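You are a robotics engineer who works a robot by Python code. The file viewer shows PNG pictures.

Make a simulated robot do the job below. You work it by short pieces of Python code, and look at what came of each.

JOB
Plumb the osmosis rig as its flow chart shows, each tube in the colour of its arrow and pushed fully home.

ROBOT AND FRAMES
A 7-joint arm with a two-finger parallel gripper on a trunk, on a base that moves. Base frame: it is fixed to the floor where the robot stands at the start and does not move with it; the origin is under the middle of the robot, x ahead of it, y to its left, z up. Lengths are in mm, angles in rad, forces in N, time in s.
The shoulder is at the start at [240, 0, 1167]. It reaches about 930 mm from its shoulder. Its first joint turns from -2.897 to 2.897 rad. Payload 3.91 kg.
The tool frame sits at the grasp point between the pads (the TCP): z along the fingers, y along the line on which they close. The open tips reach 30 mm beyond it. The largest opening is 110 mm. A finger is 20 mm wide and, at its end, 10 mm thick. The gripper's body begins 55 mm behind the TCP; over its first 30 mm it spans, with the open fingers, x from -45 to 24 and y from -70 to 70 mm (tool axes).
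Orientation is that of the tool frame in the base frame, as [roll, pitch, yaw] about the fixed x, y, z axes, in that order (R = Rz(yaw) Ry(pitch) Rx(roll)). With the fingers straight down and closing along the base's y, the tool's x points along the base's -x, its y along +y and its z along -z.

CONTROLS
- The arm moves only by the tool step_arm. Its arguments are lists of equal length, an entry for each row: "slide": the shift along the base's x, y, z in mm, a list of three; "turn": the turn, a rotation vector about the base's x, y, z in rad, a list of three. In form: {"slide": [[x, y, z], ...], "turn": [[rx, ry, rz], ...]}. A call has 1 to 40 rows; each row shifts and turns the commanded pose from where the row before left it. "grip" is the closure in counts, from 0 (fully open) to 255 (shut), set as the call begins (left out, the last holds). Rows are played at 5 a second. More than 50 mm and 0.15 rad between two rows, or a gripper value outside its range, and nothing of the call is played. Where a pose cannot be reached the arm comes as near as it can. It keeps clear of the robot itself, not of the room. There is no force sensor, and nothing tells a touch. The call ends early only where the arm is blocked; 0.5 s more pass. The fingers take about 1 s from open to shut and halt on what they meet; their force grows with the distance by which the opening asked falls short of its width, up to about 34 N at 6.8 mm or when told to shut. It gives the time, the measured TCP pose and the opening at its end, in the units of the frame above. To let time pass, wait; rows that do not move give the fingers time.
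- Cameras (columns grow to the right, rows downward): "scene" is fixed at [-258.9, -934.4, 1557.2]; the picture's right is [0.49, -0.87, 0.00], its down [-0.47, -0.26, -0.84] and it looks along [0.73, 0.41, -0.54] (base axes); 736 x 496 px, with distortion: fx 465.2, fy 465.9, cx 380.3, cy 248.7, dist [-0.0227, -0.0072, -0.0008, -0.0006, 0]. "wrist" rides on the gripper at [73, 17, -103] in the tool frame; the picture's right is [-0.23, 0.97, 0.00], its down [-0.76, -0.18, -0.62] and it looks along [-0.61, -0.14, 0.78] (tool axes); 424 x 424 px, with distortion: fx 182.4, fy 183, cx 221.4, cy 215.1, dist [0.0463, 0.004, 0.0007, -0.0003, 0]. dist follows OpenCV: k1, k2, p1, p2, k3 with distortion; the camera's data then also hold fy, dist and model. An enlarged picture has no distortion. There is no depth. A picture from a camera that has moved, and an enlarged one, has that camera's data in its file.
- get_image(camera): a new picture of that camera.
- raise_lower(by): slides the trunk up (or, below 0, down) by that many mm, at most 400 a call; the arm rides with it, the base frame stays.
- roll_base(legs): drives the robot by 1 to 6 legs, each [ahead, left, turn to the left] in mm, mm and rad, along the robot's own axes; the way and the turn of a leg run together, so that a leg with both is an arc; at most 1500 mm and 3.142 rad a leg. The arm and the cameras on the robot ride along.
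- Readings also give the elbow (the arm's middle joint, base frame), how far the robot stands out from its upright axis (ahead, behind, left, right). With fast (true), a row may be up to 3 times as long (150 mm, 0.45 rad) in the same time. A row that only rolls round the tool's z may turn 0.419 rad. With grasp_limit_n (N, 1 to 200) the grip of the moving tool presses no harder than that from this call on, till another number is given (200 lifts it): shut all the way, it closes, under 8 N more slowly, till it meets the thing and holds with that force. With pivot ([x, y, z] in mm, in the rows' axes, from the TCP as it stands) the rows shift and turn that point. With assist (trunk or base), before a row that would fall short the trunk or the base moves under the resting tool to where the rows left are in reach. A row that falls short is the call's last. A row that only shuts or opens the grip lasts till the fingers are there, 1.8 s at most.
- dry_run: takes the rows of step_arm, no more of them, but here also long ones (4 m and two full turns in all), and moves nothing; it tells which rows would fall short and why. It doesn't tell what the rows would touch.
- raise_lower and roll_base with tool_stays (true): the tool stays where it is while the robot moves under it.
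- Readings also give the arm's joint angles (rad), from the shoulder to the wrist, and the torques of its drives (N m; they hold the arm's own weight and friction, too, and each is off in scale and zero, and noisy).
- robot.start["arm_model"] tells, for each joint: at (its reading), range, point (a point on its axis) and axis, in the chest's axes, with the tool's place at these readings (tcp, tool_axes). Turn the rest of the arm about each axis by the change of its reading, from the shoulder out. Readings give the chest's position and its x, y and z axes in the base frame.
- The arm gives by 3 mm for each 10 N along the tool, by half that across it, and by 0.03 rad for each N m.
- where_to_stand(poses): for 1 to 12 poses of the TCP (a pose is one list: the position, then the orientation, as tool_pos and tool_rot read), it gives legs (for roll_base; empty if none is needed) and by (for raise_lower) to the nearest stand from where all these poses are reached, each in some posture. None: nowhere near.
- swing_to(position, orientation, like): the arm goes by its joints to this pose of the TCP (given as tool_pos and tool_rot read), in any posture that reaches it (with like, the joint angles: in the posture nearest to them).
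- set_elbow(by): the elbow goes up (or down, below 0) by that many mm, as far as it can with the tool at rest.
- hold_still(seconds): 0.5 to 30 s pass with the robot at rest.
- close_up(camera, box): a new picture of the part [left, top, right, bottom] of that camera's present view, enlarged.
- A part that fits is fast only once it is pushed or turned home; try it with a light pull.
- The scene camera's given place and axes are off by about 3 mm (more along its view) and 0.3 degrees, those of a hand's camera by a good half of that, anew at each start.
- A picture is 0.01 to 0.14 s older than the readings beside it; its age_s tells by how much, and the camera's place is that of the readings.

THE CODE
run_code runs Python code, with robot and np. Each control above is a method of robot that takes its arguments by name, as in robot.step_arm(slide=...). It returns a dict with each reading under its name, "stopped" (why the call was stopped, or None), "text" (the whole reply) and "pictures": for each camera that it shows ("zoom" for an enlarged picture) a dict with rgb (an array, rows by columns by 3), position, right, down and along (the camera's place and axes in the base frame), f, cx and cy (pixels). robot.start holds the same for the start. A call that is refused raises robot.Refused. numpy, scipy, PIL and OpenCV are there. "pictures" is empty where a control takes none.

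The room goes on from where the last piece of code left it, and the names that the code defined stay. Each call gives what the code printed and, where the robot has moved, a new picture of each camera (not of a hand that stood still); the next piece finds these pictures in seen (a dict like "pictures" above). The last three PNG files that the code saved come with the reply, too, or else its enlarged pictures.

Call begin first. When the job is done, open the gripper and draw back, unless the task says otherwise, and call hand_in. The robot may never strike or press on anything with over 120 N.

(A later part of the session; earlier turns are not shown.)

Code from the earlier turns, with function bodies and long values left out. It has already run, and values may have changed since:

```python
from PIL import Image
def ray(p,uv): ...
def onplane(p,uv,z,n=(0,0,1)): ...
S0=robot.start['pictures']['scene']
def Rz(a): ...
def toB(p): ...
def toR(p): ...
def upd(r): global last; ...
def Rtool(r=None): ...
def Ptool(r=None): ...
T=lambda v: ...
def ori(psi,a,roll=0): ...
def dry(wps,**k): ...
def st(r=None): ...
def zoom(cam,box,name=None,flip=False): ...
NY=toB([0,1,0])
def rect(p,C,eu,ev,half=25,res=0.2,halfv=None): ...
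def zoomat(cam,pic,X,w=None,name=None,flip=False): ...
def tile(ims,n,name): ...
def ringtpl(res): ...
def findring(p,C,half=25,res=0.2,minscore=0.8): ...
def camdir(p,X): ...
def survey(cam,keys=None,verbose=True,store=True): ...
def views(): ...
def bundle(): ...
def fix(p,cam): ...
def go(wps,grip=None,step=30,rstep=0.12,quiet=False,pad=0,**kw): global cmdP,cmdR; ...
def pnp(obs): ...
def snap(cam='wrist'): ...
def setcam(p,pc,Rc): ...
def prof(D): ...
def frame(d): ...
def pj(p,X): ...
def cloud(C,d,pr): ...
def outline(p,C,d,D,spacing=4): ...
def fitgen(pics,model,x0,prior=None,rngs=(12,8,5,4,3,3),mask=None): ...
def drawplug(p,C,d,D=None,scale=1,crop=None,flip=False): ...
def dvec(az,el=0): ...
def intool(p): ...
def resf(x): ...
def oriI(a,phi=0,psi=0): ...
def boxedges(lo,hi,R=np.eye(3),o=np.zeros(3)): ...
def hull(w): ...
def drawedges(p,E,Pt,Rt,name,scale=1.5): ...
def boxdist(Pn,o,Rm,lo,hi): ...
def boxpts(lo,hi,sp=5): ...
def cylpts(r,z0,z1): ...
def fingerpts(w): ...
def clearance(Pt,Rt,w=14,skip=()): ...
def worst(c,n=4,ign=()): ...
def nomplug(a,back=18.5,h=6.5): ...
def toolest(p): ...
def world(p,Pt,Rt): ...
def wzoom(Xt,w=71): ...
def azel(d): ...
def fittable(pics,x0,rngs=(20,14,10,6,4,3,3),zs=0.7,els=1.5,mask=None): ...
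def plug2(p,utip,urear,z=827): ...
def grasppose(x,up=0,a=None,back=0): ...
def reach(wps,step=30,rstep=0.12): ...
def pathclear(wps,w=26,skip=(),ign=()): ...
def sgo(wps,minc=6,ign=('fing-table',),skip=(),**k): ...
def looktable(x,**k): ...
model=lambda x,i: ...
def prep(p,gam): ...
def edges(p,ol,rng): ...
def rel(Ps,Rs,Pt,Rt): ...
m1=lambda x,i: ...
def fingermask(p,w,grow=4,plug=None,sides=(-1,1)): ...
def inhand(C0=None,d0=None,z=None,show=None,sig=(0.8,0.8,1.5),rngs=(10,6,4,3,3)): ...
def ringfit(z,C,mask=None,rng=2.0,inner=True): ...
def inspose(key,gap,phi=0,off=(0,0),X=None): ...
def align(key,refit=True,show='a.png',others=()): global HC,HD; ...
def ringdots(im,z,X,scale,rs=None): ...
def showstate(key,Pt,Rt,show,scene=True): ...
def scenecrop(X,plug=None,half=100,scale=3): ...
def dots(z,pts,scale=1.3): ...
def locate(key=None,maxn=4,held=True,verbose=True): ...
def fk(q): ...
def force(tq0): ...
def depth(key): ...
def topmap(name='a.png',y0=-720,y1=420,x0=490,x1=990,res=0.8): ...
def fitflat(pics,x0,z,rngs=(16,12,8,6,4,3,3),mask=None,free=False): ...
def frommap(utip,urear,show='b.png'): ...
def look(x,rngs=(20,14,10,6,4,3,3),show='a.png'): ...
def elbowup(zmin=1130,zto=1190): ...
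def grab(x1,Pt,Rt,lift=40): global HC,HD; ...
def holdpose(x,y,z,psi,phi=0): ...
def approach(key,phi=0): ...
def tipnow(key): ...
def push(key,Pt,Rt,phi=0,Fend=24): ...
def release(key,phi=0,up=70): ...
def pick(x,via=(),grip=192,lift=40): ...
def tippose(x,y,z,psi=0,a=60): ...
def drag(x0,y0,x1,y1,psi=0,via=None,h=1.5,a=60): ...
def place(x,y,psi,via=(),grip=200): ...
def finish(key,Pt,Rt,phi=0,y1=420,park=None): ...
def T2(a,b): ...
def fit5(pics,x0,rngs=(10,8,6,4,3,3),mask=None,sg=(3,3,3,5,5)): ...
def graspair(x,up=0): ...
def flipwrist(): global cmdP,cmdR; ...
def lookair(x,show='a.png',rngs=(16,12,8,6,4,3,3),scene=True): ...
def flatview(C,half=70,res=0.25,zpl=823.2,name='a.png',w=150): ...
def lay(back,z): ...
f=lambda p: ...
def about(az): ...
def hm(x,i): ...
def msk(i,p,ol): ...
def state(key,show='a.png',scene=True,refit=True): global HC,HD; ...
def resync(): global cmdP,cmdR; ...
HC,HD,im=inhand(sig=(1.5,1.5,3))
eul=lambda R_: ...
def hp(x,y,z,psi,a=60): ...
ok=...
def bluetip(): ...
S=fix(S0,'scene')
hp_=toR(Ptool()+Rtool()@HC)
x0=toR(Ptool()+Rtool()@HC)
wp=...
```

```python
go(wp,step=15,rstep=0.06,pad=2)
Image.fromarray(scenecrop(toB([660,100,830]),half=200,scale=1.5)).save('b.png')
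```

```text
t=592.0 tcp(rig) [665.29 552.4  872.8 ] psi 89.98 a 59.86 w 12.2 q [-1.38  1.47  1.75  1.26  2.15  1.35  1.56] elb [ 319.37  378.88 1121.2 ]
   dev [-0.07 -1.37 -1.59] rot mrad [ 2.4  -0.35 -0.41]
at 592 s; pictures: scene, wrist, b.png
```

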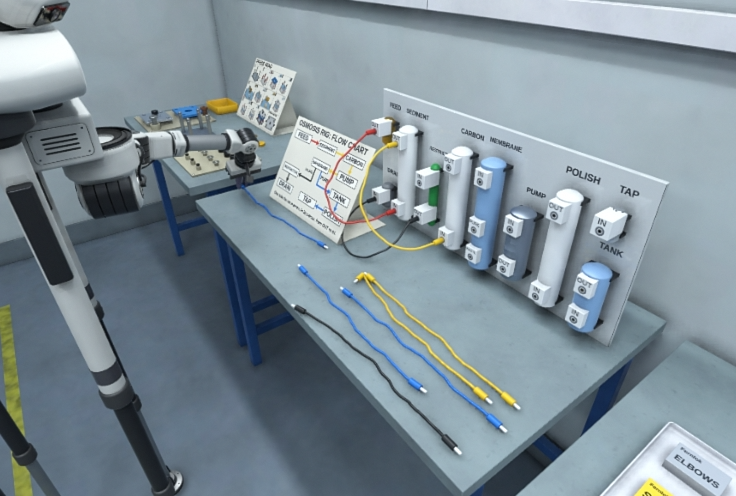

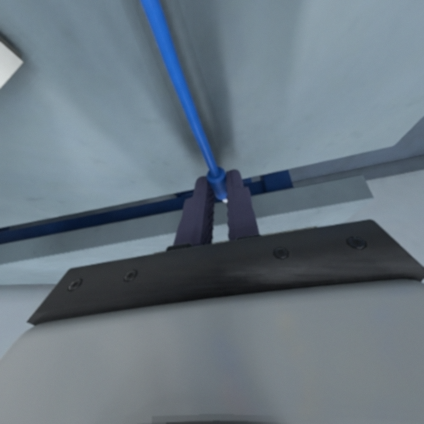

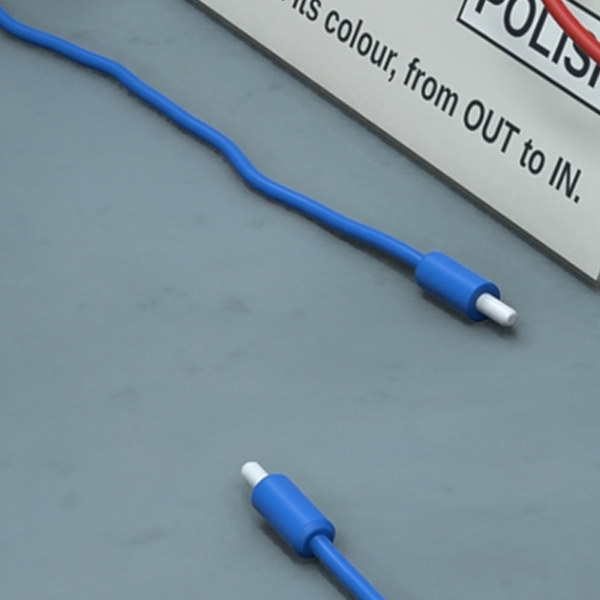

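```python
W=snap(); Pt,Rt=toolest(W); W=world(W,Pt,Rt); print(toR(onplane(W,(100,207),820)),toR(onplane(W,(330,160),820)))
place(678,572,90)
PARKL=(toB([640,200,1230]),ori(20,60))
sgo([(toB([640,450,1100]),ori(70,60)),PARKL],step=40)
topmap('a.png',x0=480,y1=640)
```

```text
[812.39 606.98 820.  ] [560.66 609.38 820.  ]
clear [('body-chart', 38.3), ('fing-chart', 64.5), ('wrist-chart', 73.0), ('body-strut', 85.7)]
t=593.9 tcp(rig) [679.44 545.29 873.4 ] psi 89.98 a 59.86 w 12.2 q [-1.28  1.67  2.05  1.24  1.88  1.16  1.45] elb [ 350.15  371.22 1187.8 ]
   dev [ 1.09 -0.47 -0.99]
t=597.7 tcp(rig) [680.61 544.38 934.7 ] psi 90.03 a 60.32 w 23.4 q [-1.31  1.77  1.98  1.28  1.79  1.23  1.51] elb [ 341.4   367.26 1216.3 ]
   dev [ 2.17 -2.08  1.44] rot mrad [-4.    1.5   0.41]
clear [('body-chart', 67.0), ('fing-chart', 83.0), ('wrist-chart', 101.7), ('body-strut', 104.8)]
t=600.7 tcp(rig) [ 639.83  199.43 1229.4 ] psi 19.95 a 60.09 w 23.4 q [-1.51  1.91  1.05  2.06  1.46  1.57  2.14] elb [ 266.68  364.8  1295.2 ]
   dev [-0.17 -0.57 -0.6 ] rot mrad [ 4.01  3.15 -0.87]
at 601 s; pictures: scene, wrist, a.png
```

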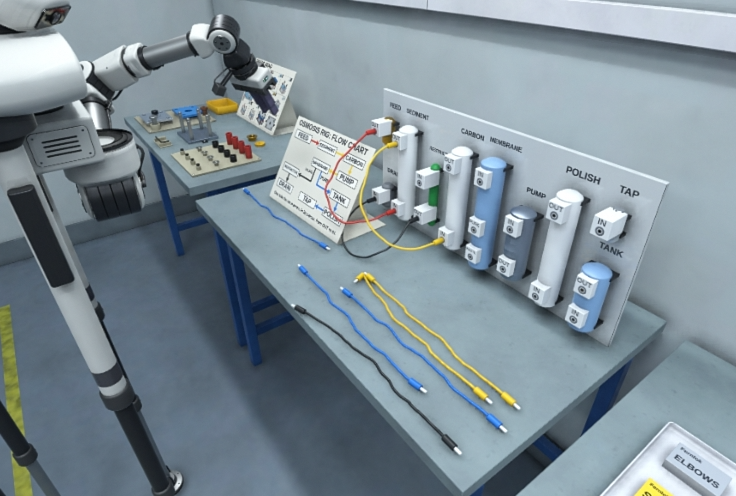

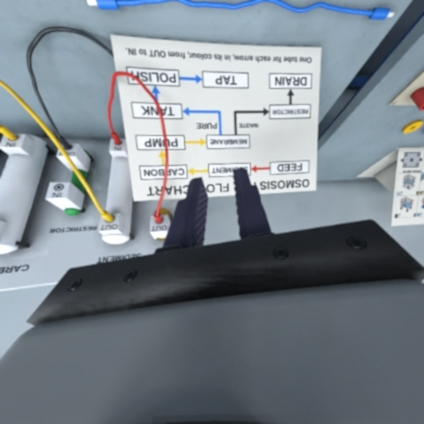

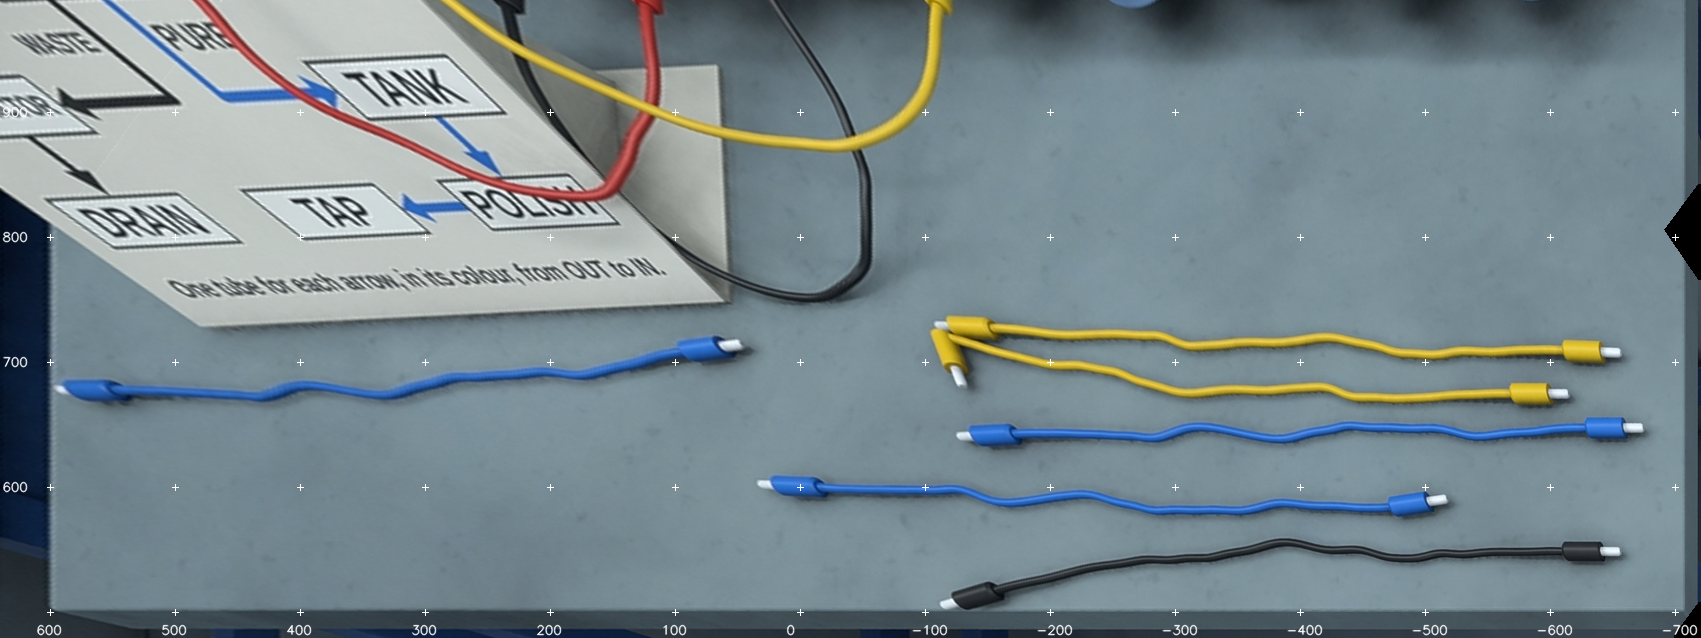

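```python
sgo([(toB([600,-100,1180]),ori(0,60))],step=40)
r=upd(robot.roll_base(legs=[[30,-140,0]])); resync()
sgo([(toB([610,-270,1170]),ori(0,60))],step=40); elbowup(1250,1290); flipwrist()
x=frommap((958,436),(1017,434))
pick(x,via=[(toB([640,-180,1080]),ori(60,60))],lift=25)
sgo([holdpose(646,-20,860,90),holdpose(640,150,860,90)],step=20,pad=1)
Image.fromarray(scenecrop(toB([640,-50,830]),half=240,scale=1.3)).save('b.png')
```

```text
clear [('fing-plugs', 239.4), ('fing-chart', 254.7), ('fing-rig', 270.3), ('body-plugs', 288.5)]
t=602.7 tcp(rig) [ 599.36 -104.96 1178.5 ] psi 0.33 a 60.03 w 23.4 q [-0.81  1.96  1.11  2.26  1.51  1.64  1.62] elb [ 465.15  250.7  1309.  ]
   dev [-0.64 -4.96 -1.5 ] rot mrad [3.98 0.61 5.7 ]
t=604.7 tcp(rig) [ 630.27 -243.42 1179.2 ] psi 0.27 a 60.03 w 23.4 q [-0.82  1.95  1.11  2.26  1.51  1.64  1.62] elb [ 496.06  113.98 1309.8 ]
base [   8.27 -102.1     0.  ] -0.0040000000000000036 chest [ 147.68 -104.41 1159.4 ]
clear [('fing-rig', 275.8), ('body-rig', 304.8), ('fing-plugs', 330.3), ('wrist-rig', 335.6)]
t=605.4 tcp(rig) [ 609.62 -269.76 1171.  ] psi 0.41 a 60.03 w 23.4 q [-0.74  1.99  1.13  2.29  1.5   1.64  1.51] elb [ 507.29   90.41 1321.4 ]
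   dev [-0.38  0.24  1.  ] rot mrad [4.84 0.61 7.2 ]
[-0.74  1.99  1.13  2.29 -1.65 -1.64 -1.63]
t=610.6 tcp(rig) [ 610.42 -269.84 1169.8 ] psi -0.10 a 60.03 w 23.4 q [-0.73  1.95  1.13  2.29 -1.62 -1.67 -1.62] elb [ 516.08   88.04 1309.4 ]
scene plug [ 640.1  -144.9   827.     92.92    0.  ] [(48, 0.27)] init [ 640.38 -144.72  827.     91.94    0.  ]
clear [('cam-table', 91.4), ('body-table', 92.1), ('wrist-table', 119.5), ('body-plugs', 189.8)]
t=614.7 tcp(rig) [ 641.22 -174.39  875.5 ] psi 92.86 a 59.92 w 27.3 q [-0.18  2.16  2.44  2.   -1.88 -1.15 -3.01] elb [ 559.52  -70.47 1336.7 ]
   dev [-0.47  1.62 -0.98] rot mrad [ 1.38  0.42 -0.98]
plug [ 640.09 -145.07  826.3    92.94    0.  ] [(109, 0.18)] free [ 640.12 -144.57  825.98   92.86   -0.47] [(109, 0.15)]
plug [ 640.11 -145.36  826.3    92.84    0.  ] [(106, 0.27)] free [ 640.08 -145.83  826.57   92.8    -0.38] [(106, 0.23)]
touch F [ 0.71  0.27 -0.56]
width 12.4
t=618.7 tcp(rig) [ 642.58 -170.51  876.1 ] psi 93.21 a 59.98 w 12.4 q [-0.19  2.16  2.45  2.   -1.88 -1.14 -3.  ] elb [ 560.46  -70.39 1335.7 ]
   dev [ 0.77  1.27 -0.22] rot mrad [ 1.05 -2.12  2.19]
inhand along,up,pitch,y,yaw [ 0.07 -0.52 -0.44  0.16 -0.07] [(56, 0.22)]
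clear [('cam-table', 91.3), ('body-table', 91.9), ('body-chart', 95.6), ('fing-chart', 96.0)]
t=622.5 tcp(rig) [641.2  124.45 885.4 ] psi 89.95 a 60.21 w 12.4 q [-1.23  1.87  2.04  2.08 -1.26 -1.41 -2.47] elb [ 396.72  211.78 1246.4 ]
   dev [1.04 0.67 0.4 ] rot mrad [-3.6   0.52 -0.91]
at 622 s; pictures: scene, wrist, a.png, b.png
```

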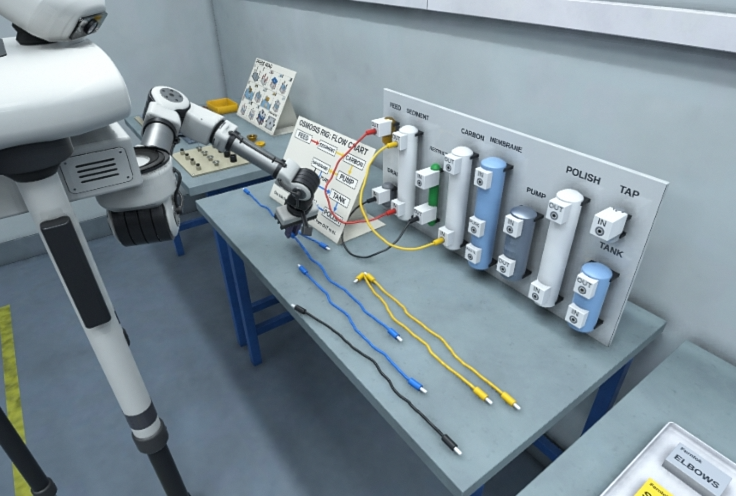

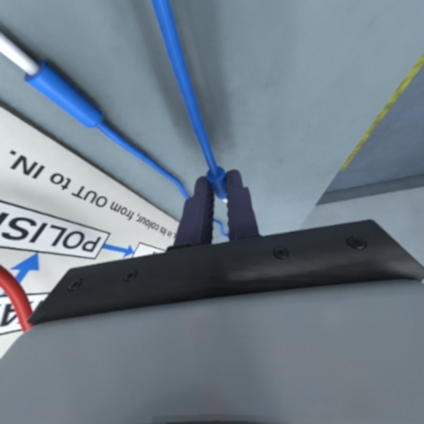

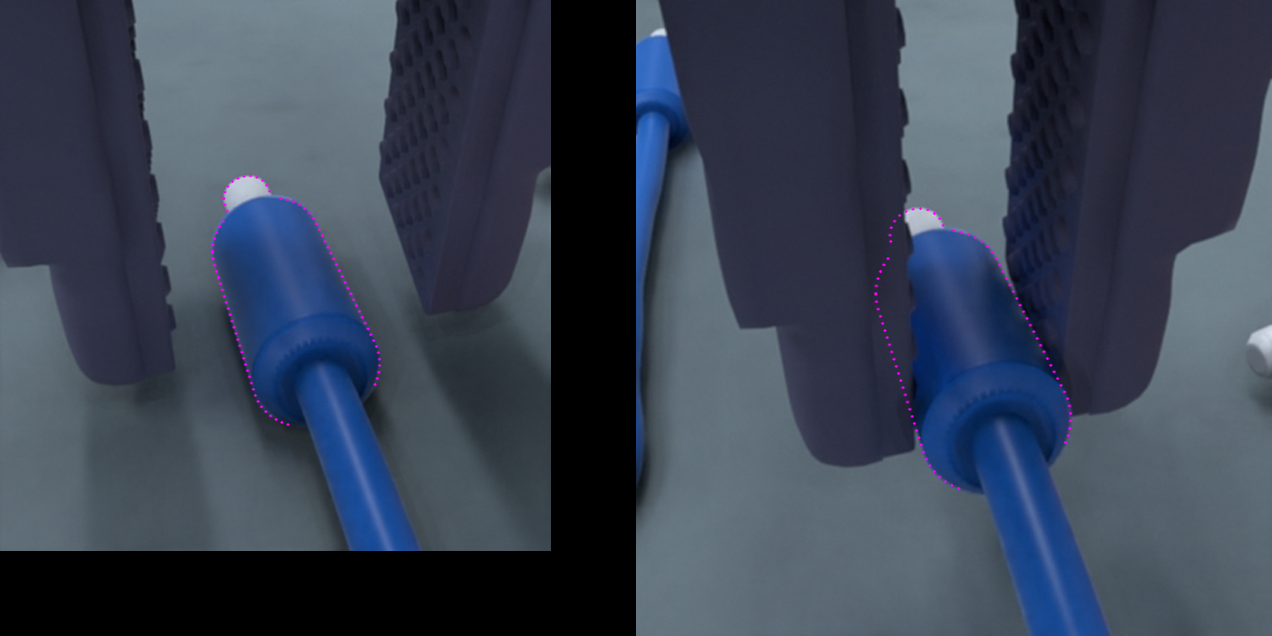

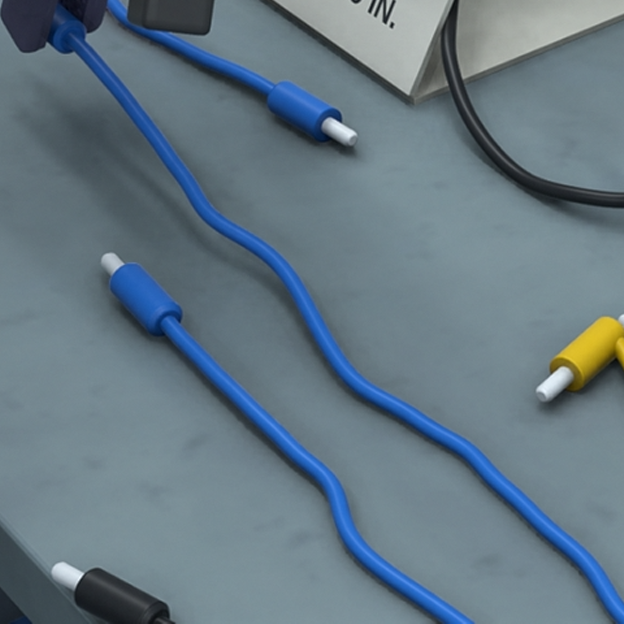

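```python
place(638,572,90,via=[holdpose(640,400,860,90)])
PARK2=(toB([700,-60,1250]),ori(0,60))
sgo([(toB([620,350,1100]),ori(70,60)),PARK2],step=40)
topmap('a.png',x0=480,y1=640)
```

```text
clear [('body-chart', 73.6), ('fing-chart', 77.5), ('cam-table', 89.9), ('body-table', 90.6)]
t=630.3 tcp(rig) [637.38 544.07 932.8 ] psi 89.98 a 60.21 w 23.6 q [-1.38  1.7   2.01  0.94 -1.43 -1.09 -1.25] elb [ 347.68  242.12 1193.7 ]
   dev [1.09 1.28 0.36] rot mrad [-3.17 -0.83 -0.33]
clear [('body-chart', 103.2), ('fing-chart', 113.9), ('body-strut', 128.4), ('wrist-chart', 138.0)]
t=634.6 tcp(rig) [ 702.69  -59.23 1249.3 ] psi 0.04 a 59.86 w 23.6 q [-1.24  1.9   1.02  2.02 -1.7  -1.57 -0.91] elb [ 387.46  203.78 1298.5 ]
   dev [ 2.69  0.77 -0.7 ] rot mrad [ 0.51 -2.4   0.7 ]
at 635 s; pictures: scene, wrist, a.png
```

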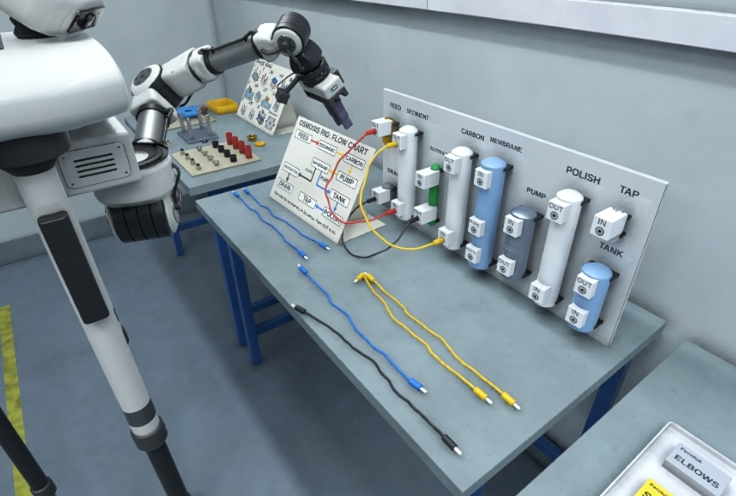

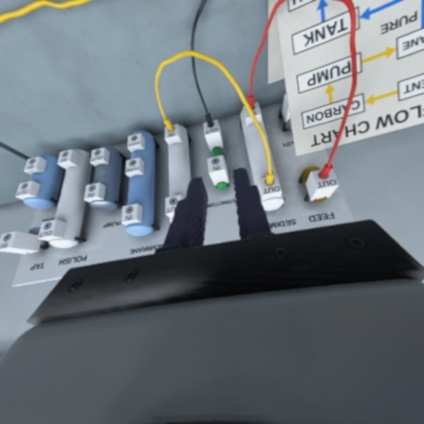

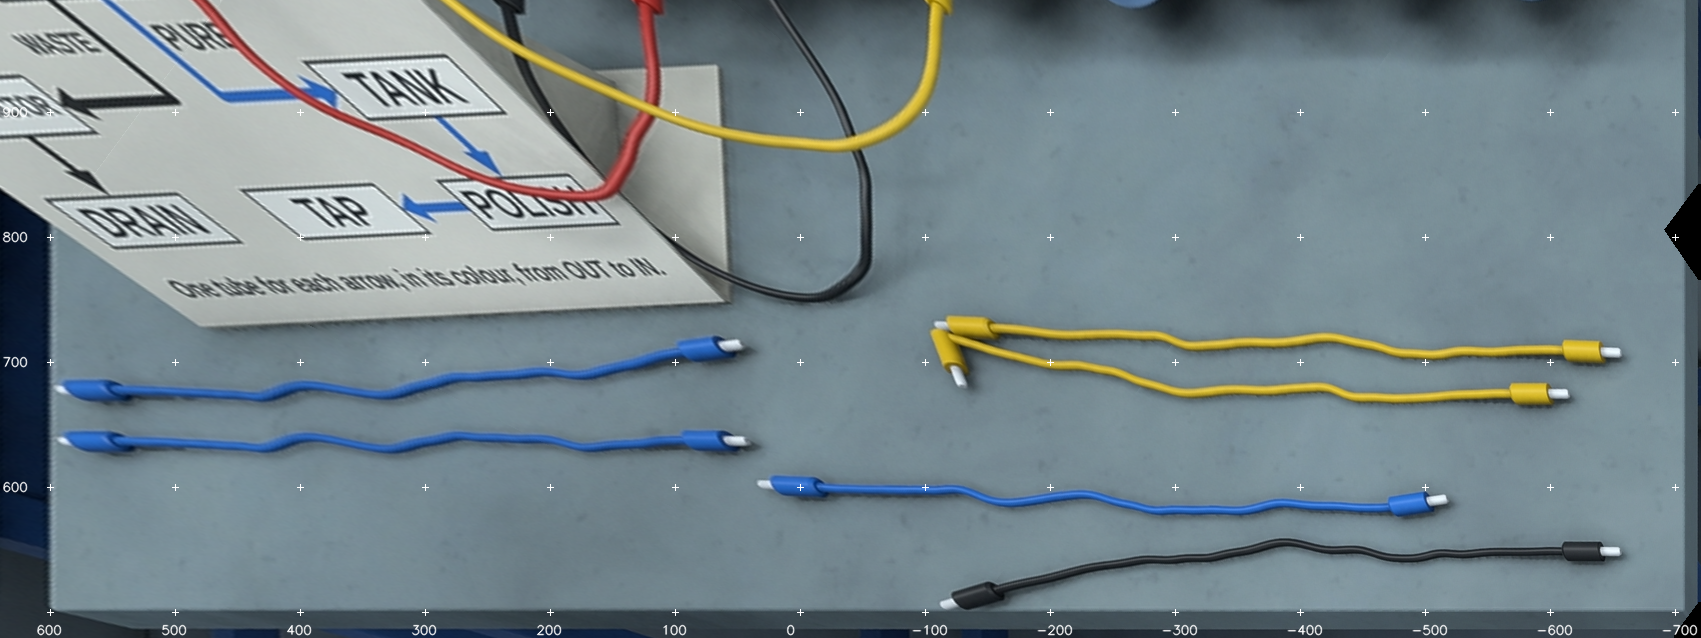

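```python
r=upd(robot.roll_base(legs=[[0,-65,0]])); resync()
xa=frommap((1447,499),(1390,505)); xb=frommap((1569,394),(1511,393))
pick(xa,via=[(toB([620,-300,1100]),ori(-60,60))],lift=15)
place(594,-668,-90,via=[holdpose(594,-600,845,-90)])
pick(xb,lift=15)
place(655,-680,-92,via=[holdpose(660,-630,845,-95)])
sgo([(toB([680,-450,1100]),ori(-50,60)),PARK2],step=40)
topmap('a.png',x0=480,y1=640)
```

```text
t=636.1 tcp(rig) [ 701.83 -123.4  1249.3 ] psi 0.04 a 59.86 w 23.6 q [-1.24  1.9   1.02  2.03 -1.7  -1.57 -0.91] elb [ 386.15  136.9  1297.8 ]
base [   5.12 -170.      0.  ] -0.0040000000000000036 chest [ 146.02 -170.24 1164.5 ]
scene plug [ 587.88 -504.42  827.    -81.58    0.  ] [(72, 0.32)] init [ 587.97 -503.5   827.    -83.99    0.  ]
scene plug [ 673.87 -601.04  827.    -90.1     0.  ] [(77, 0.32)] init [ 673.62 -600.48  827.    -90.99    0.  ]
clear [('cam-table', 91.4), ('body-table', 92.1), ('wrist-table', 119.5), ('fing-rig', 219.3)]
t=640.7 tcp(rig) [ 583.01 -474.45  877.  ] psi -81.29 a 60.26 w 27.4 q [-0.57  1.33  1.77  2.17 -1.13 -1.04 -0.25] elb [ 557.41  -13.73 1070.9 ]
   dev [-0.31 -0.84  0.52] rot mrad [ 5.01 -2.4   5.1 ]
t=642.0 tcp(rig) [ 583.06 -474.32  877.4 ] psi -81.29 a 60.26 w 27.4 q [-0.47  1.67  1.94  2.18 -1.21 -0.72 -0.43] elb [ 579.85  -36.2  1187.9 ]
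   dev [-0.26 -0.71  0.92]
plug [ 588.37 -504.8   826.3   -81.69    0.  ] [(111, 0.3)] free [ 588.34 -503.95  826.92  -81.76   -0.58] [(109, 0.14)]
plug [ 588.43 -505.17  826.3   -81.75    0.  ] [(103, 0.21)] free [ 588.43 -504.83  826.49  -81.78   -0.37] [(103, 0.17)]
touch F [0.37 0.49 0.35]
width 12.5
t=645.2 tcp(rig) [ 585.08 -479.66  866.9 ] psi -81.87 a 59.98 w 12.5 q [-0.45  1.67  1.95  2.16 -1.22 -0.71 -0.42] elb [ 586.25  -39.83 1181.  ]
   dev [ 0.39 -1.5  -1.21] rot mrad [0.18 0.73 1.38]
inhand along,up,pitch,y,yaw [-0.73 -0.13  0.32  0.25 -0.1 ] [(56, 0.2)]
clear [('cam-table', 83.0), ('body-table', 83.7), ('wrist-table', 111.1), ('wrist-rig', 278.2)]
t=650.9 tcp(rig) [ 593.06 -641.74  932.2 ] psi -89.92 a 60.26 w 23.1 q [-0.05  1.65  1.78  1.77 -1.52 -0.84 -0.18] elb [ 606.85 -186.65 1185.6 ]
   dev [-0.36 -0.25 -0.92] rot mrad [ 4.98 -0.1   5.12]
clear [('cam-table', 91.4), ('body-table', 92.1), ('wrist-table', 119.5), ('wrist-rig', 196.2)]
t=653.2 tcp(rig) [ 673.46 -571.9   874.  ] psi -89.91 a 59.98 w 27.4 q [-0.23  1.56  1.82  1.69 -1.59 -0.81  0.12] elb [ 605.36 -125.59 1143.7 ]
   dev [-0.47 -2.   -2.48] rot mrad [-0.41 -3.98  3.28]
plug [ 673.92 -601.54  826.3   -90.23    0.  ] [(107, 0.22)] free [ 673.95 -601.34  826.42  -90.28   -0.67] [(105, 0.14)]
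plug [ 674.32 -600.81  826.3   -90.33    0.  ] [(106, 0.31)] free [ 674.42 -600.14  826.7   -90.35   -0.47] [(106, 0.33)]
touch F [ 0.45 -1.67 -1.94]
width 12.4
t=656.9 tcp(rig) [ 674.75 -575.59  866.3 ] psi -90.40 a 59.86 w 12.4 q [-0.21  1.54  1.83  1.67 -1.59 -0.79  0.14] elb [ 605.46 -130.79 1135.6 ]
   dev [ 0.47 -0.56 -0.68] rot mrad [ 0.61 -2.51 -0.46]
inhand along,up,pitch,y,yaw [-0.74  0.23 -0.05  0.23  0.05] [(54, 0.26)]
clear [('cam-table', 81.6), ('body-table', 82.4), ('wrist-table', 109.7), ('body-rig', 198.0)]
t=662.3 tcp(rig) [ 656.11 -653.25  930.2 ] psi -91.92 a 60.03 w 23.4 q [-0.02  1.61  1.74  1.55 -1.68 -0.88  0.11] elb [ 604.3  -197.49 1166.4 ]
   dev [ 1.01  0.12 -0.7 ] rot mrad [-3.28  0.28  0.03]
clear [('cam-table', 146.3), ('body-table', 146.6), ('wrist-table', 174.2), ('fing-plugs', 205.3)]
t=666.4 tcp(rig) [ 700.09  -62.01 1250.3 ] psi 0.15 a 60.20 w 23.4 q [-1.38  1.9   1.03  1.98 -1.76 -1.51 -0.73] elb [ 337.82  154.66 1295.3 ]
   dev [ 0.09 -2.01  0.3 ] rot mrad [-4.86  3.59  2.62]
at 666 s; pictures: scene, wrist, b.png, a.png
```

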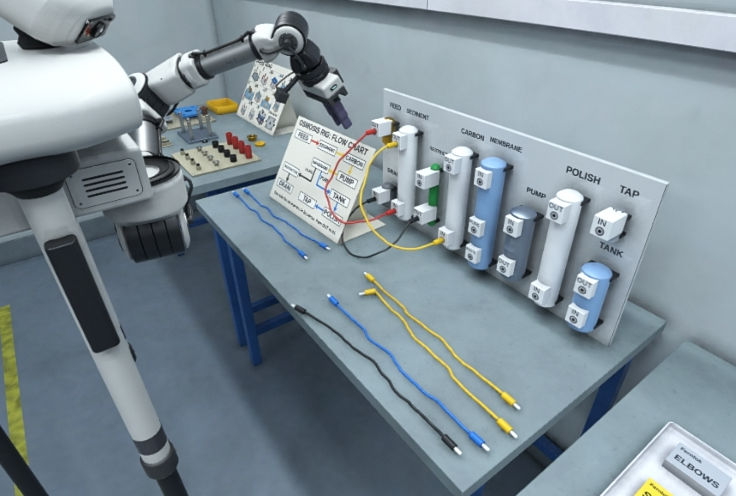

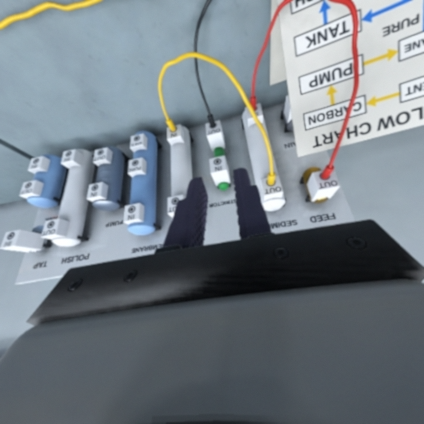

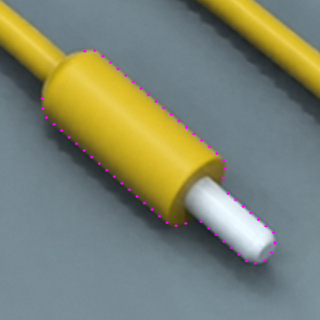

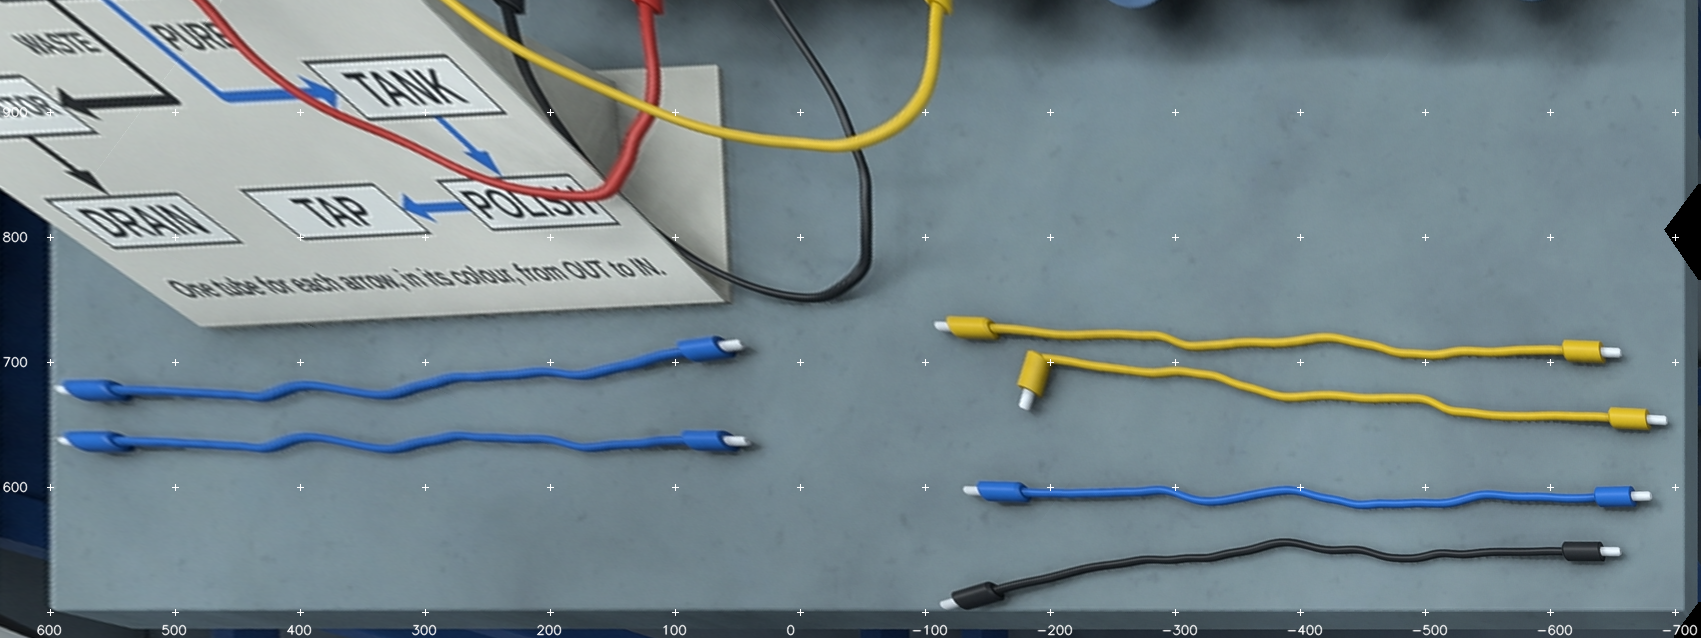

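```python
x=frommap((1667,420),(1609,418))
pick(x,via=[(toB([660,-450,1100]),ori(-60,60))],lift=30)
wp=[hp(660,-560,1000,-80,55),hp(675,-420,1160,-55,48),hp(700,-290,1285,-20,40),hp(725,-180,1365,10,35)]
wp2=[hp(660,110,1365,30,35),hp(660,115,1325,32,37),hp(635,205,1240,50,45),hp(615,335,1120,70,55),hp(602,455,990,85,60),hp(598,540,880,90,60),hp(598,570,850,90,60)]
if reach(wp) and reach(wp+wp2):
    sgo(wp,step=15,rstep=0.06,pad=5); upd(robot.hold_still(seconds=3))
```

```text
scene plug [ 653.26 -679.23  827.    -92.75    0.  ] [(85, 0.26)] init [ 653.15 -678.66  827.    -91.97    0.  ]
clear [('cam-table', 91.4), ('body-table', 92.1), ('wrist-table', 119.5), ('fing-plugs', 204.9)]
t=672.1 tcp(rig) [ 654.96 -649.39  875.3 ] psi -92.64 a 60.15 w 27.3 q [-0.03  1.42  1.68  1.52 -1.49 -0.94  0.13] elb [ 606.13 -194.94 1103.  ]
   dev [ 0.21 -1.26 -1.18] rot mrad [2.62 0.39 1.96]
t=673.3 tcp(rig) [ 654.74 -650.36  874.4 ] psi -92.58 a 60.15 w 27.3 q [ 0.05  1.69  2.    1.51 -1.82 -0.64  0.17] elb [ 604.04 -220.76 1192.6 ]
   dev [-0.02 -2.23 -2.08]
plug [ 654.03 -678.96  826.3   -92.97    0.  ] [(111, 0.18)] free [ 654.06 -678.83  826.32  -92.98   -0.51] [(110, 0.16)]
plug [ 653.32 -680.18  826.3   -92.95    0.  ] [(108, 0.43)] free [ 653.56 -678.83  827.11  -92.94   -0.47] [(106, 0.22)]
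touch F [-0.63  0.6   0.09]
width 12.3
t=677.3 tcp(rig) [ 655.69 -653.76  881.8 ] psi -93.07 a 59.98 w 12.3 q [ 0.04  1.71  1.98  1.52 -1.85 -0.65  0.19] elb [ 601.2  -218.29 1190.3 ]
   dev [ 0.56 -1.97 -0.56] rot mrad [1.56 2.95 0.07]
inhand along,up,pitch,y,yaw [-0.15  0.41  0.19  0.2  -0.09] [(46, 0.22)]
clear [('cam-table', 97.1), ('body-table', 97.8), ('wrist-table', 125.2), ('wrist-rig', 211.9)]
t=688.5 tcp(rig) [ 692.09 -188.73 1374.7 ] psi 10.20 a 35.05 w 12.3 q [-1.07  2.04  0.81  2.02 -1.41 -1.71 -1.22] elb [ 416.28   90.94 1338.3 ]
   dev [ 0.28 -2.68 -1.13] rot mrad [-1.06  0.76  3.57]
at 692 s; pictures: scene, wrist, b.png, a.png
```

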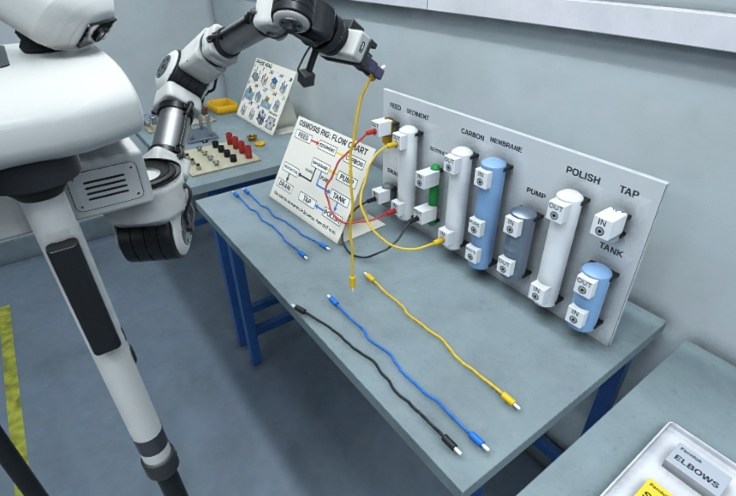

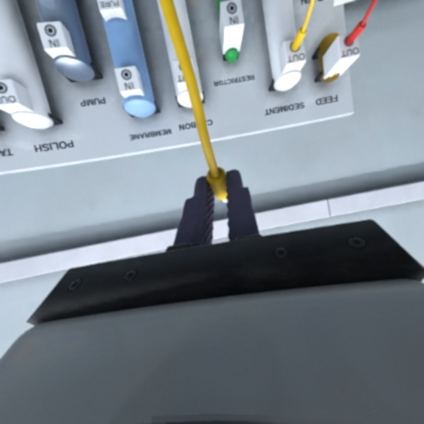

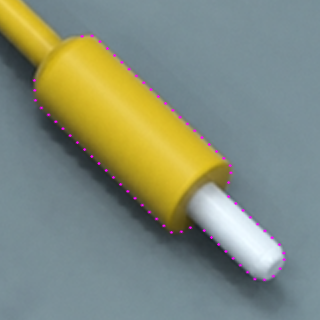

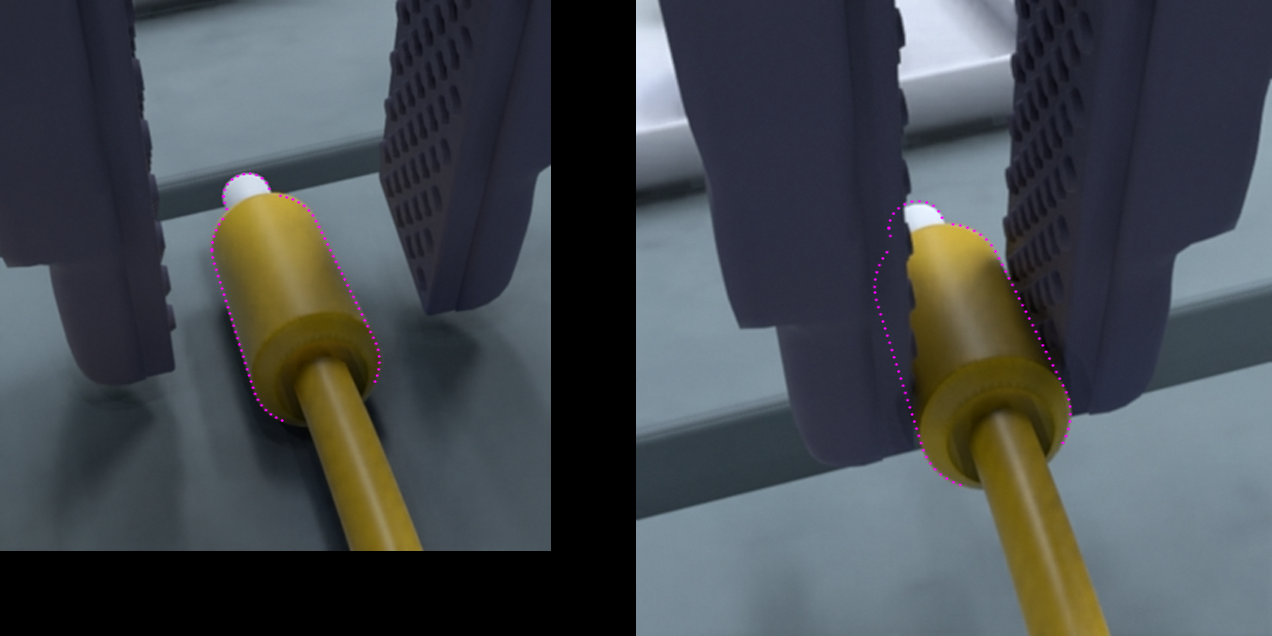

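```python
print(wp2)
st()
```

```text
[(array([ 614.99, -168.68, 1375.83]), array([[-0.57, -0.11,  0.81],
       [-0.06,  0.99,  0.09],
       [-0.82,  0.  , -0.57]])), (array([ 617.55, -165.21, 1337.  ]), array([[-0.6 , -0.14,  0.79],
       [-0.09,  0.99,  0.12],
       [-0.8 ,  0.  , -0.6 ]])), (array([ 635.81,  -81.81, 1256.52]), array([[-0.63, -0.44,  0.63],
       [-0.31,  0.9 ,  0.31],
       [-0.71, -0.  , -0.71]])), (array([ 678.6 ,   38.93, 1141.71]), array([[-0.57, -0.72,  0.4 ],
       [-0.59,  0.69,  0.41],
       [-0.57,  0.  , -0.82]])), (array([ 721.86,  151.5 , 1014.07]), array([[-0.42, -0.88,  0.24],
       [-0.76,  0.48,  0.44],
       [-0.5 , -0.  , -0.87]])), (array([754.43, 229.94, 904.07]), array([[-0.35, -0.92,  0.2 ],
       [-0.79,  0.4 ,  0.46],
       [-0.5 ,  0.  , -0.87]])), (array([766.5 , 257.41, 874.07]), array([[-0.35, -0.92,  0.2 ],
       [-0.79,  0.4 ,  0.46],
       [-0.5 ,  0.  , -0.87]]))]
t=691.5 tcp(rig) [ 692.18 -188.69 1374.7 ] psi 10.20 a 35.05 w 12.3 q [-1.07  2.04  0.81  2.02 -1.41 -1.71 -1.22] elb [ 416.28   90.94 1338.3 ]
at 692 s; pictures: none, as the robot has not moved
```

```python
for P,R_ in wp2: print(toR(P+R_@HC))
topmap('b.png',x0=480,y1=640)
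```

```text
[ 660.  110. 1365.]
[ 660.  115. 1325.]
[ 635.  205. 1240.]
[ 615.  335. 1120.]
[602. 455. 990.]
[598. 540. 880.]
[598. 570. 850.]
at 692 s; pictures: b.png
```

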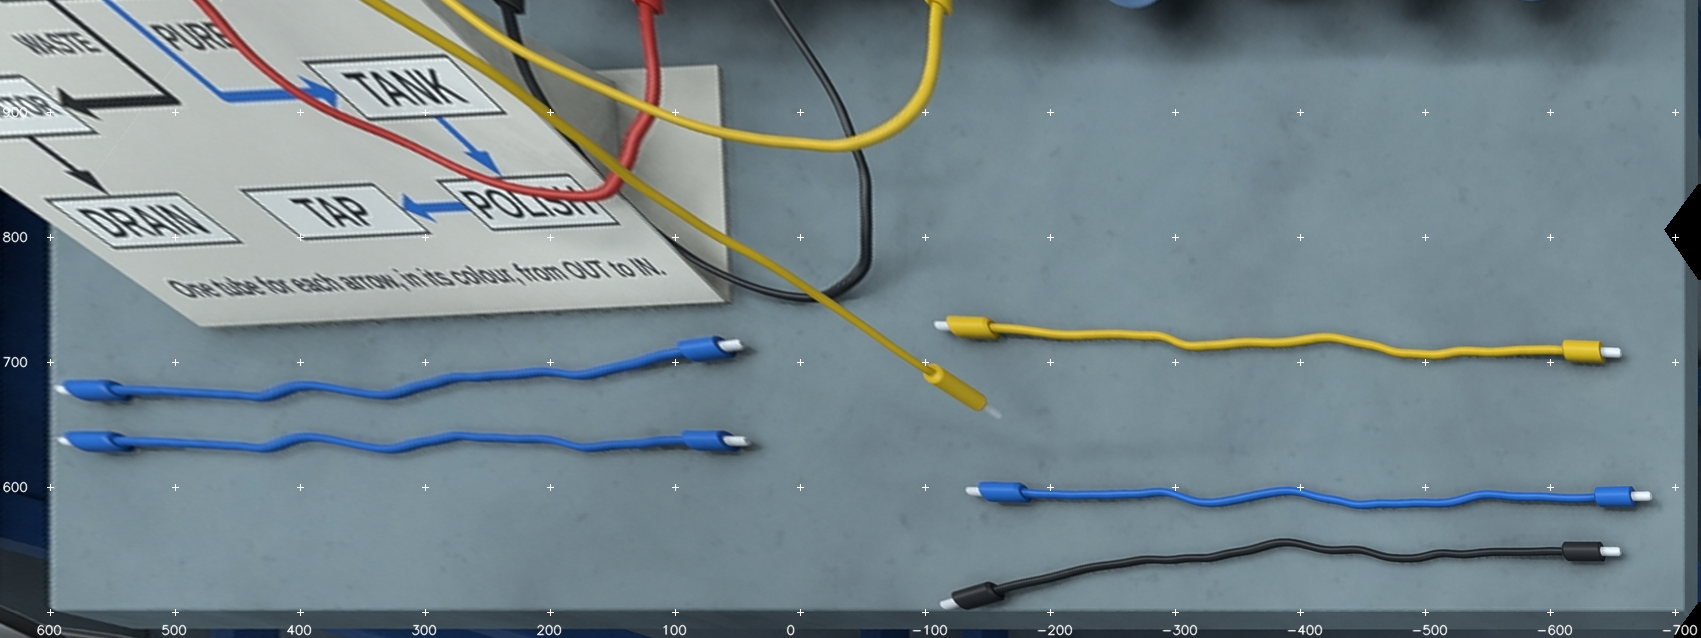

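```python
sgo([wp2[0]],step=10,rstep=0.03,pad=1)
upd(robot.hold_still(seconds=4))
topmap('b.png',x0=480,y1=640)
```

```text
clear [('fing-rig', 274.5), ('fing-plugs', 316.4), ('body-rig', 353.0), ('fing-chart', 354.4)]
t=697.7 tcp(rig) [ 628.34   92.59 1374.  ] psi 30.16 a 35.05 w 12.3 q [-1.61  1.8   0.71  2.01 -1.36 -1.69 -0.9 ] elb [ 252.38  173.37 1266.9 ]
   dev [-2.55 -0.38 -1.83] rot mrad [-1.75  0.06  2.87]
at 702 s; pictures: scene, wrist, b.png
```

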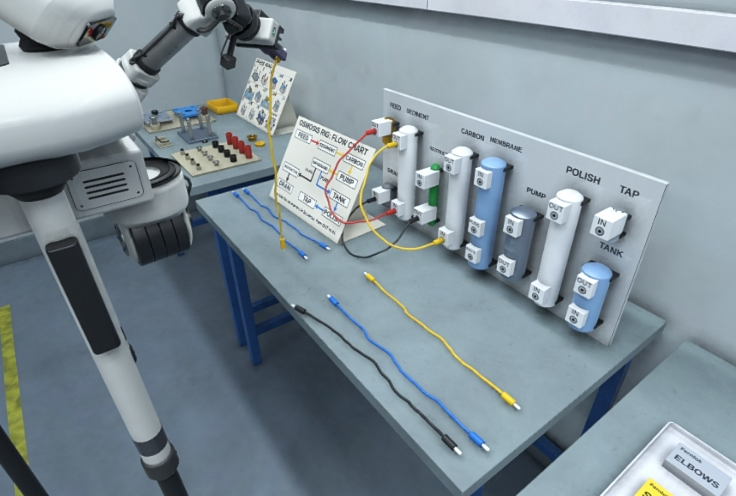

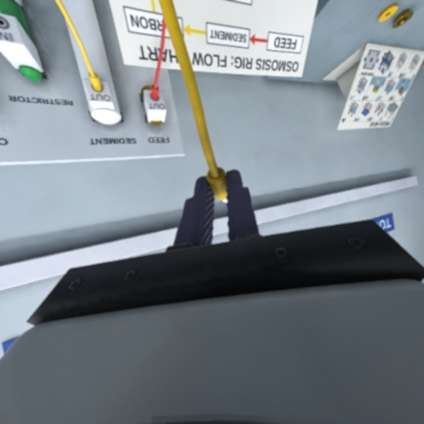

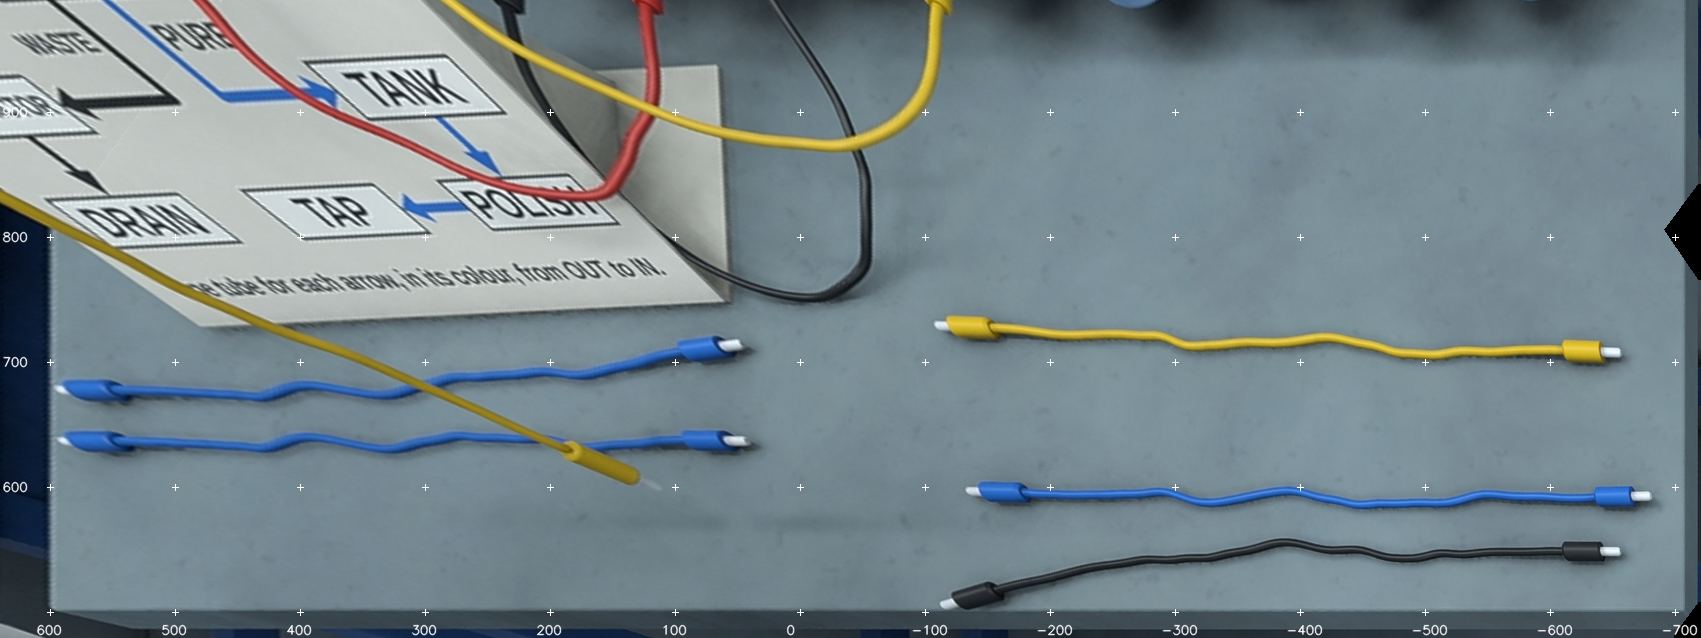

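```python
go(wp2[1:4],step=15,rstep=0.06,pad=1)
topmap('b.png',x0=480,y1=640)
```

```text
t=706.7 tcp(rig) [ 605.3   309.33 1139.8 ] psi 70.19 a 54.99 w 12.3 q [-1.73  1.64  1.23  1.77 -1.12 -1.68 -1.17] elb [ 222.87  189.57 1188.8 ]
   dev [-0.31  0.7  -1.91] rot mrad [0.85 1.95 3.35]
at 709 s; pictures: scene, wrist, b.png
```

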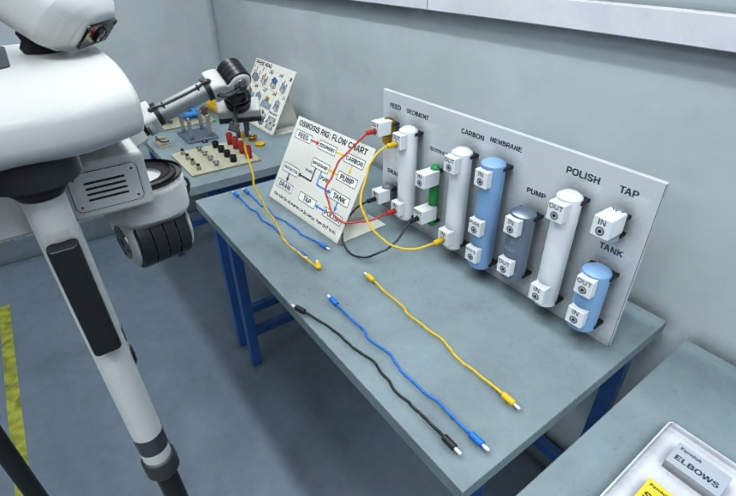

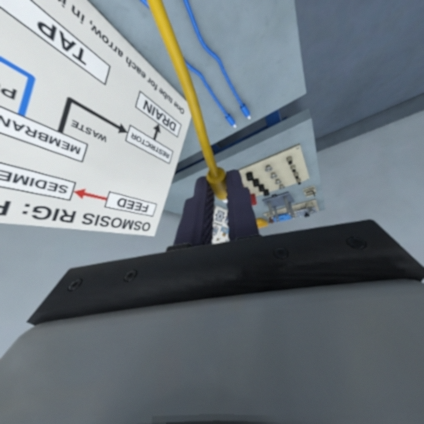

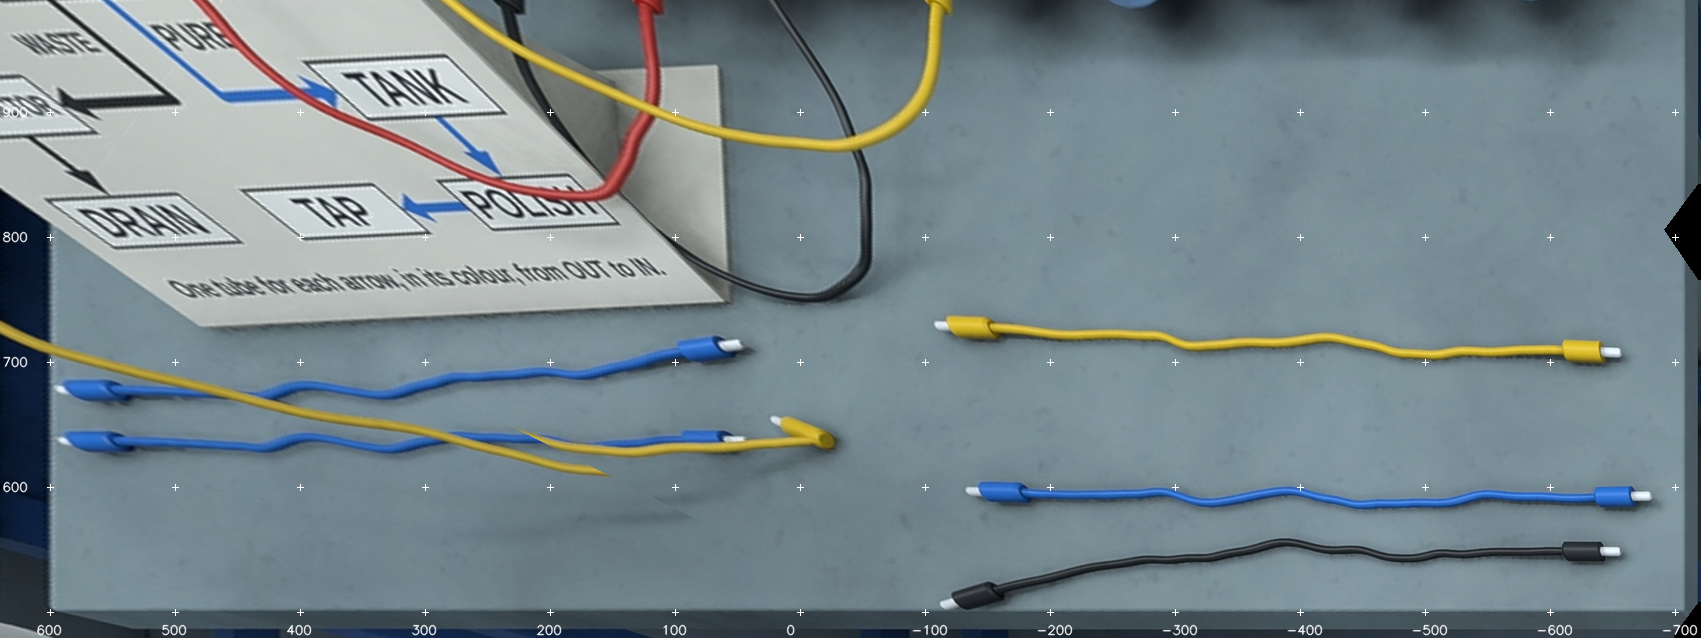

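```python
topmap('b.png',x0=480,y1=640)
z=zoom('scene',[270,220,370,290],'a.png')
```

```text
at 709 s; pictures: b.png, a.png
```

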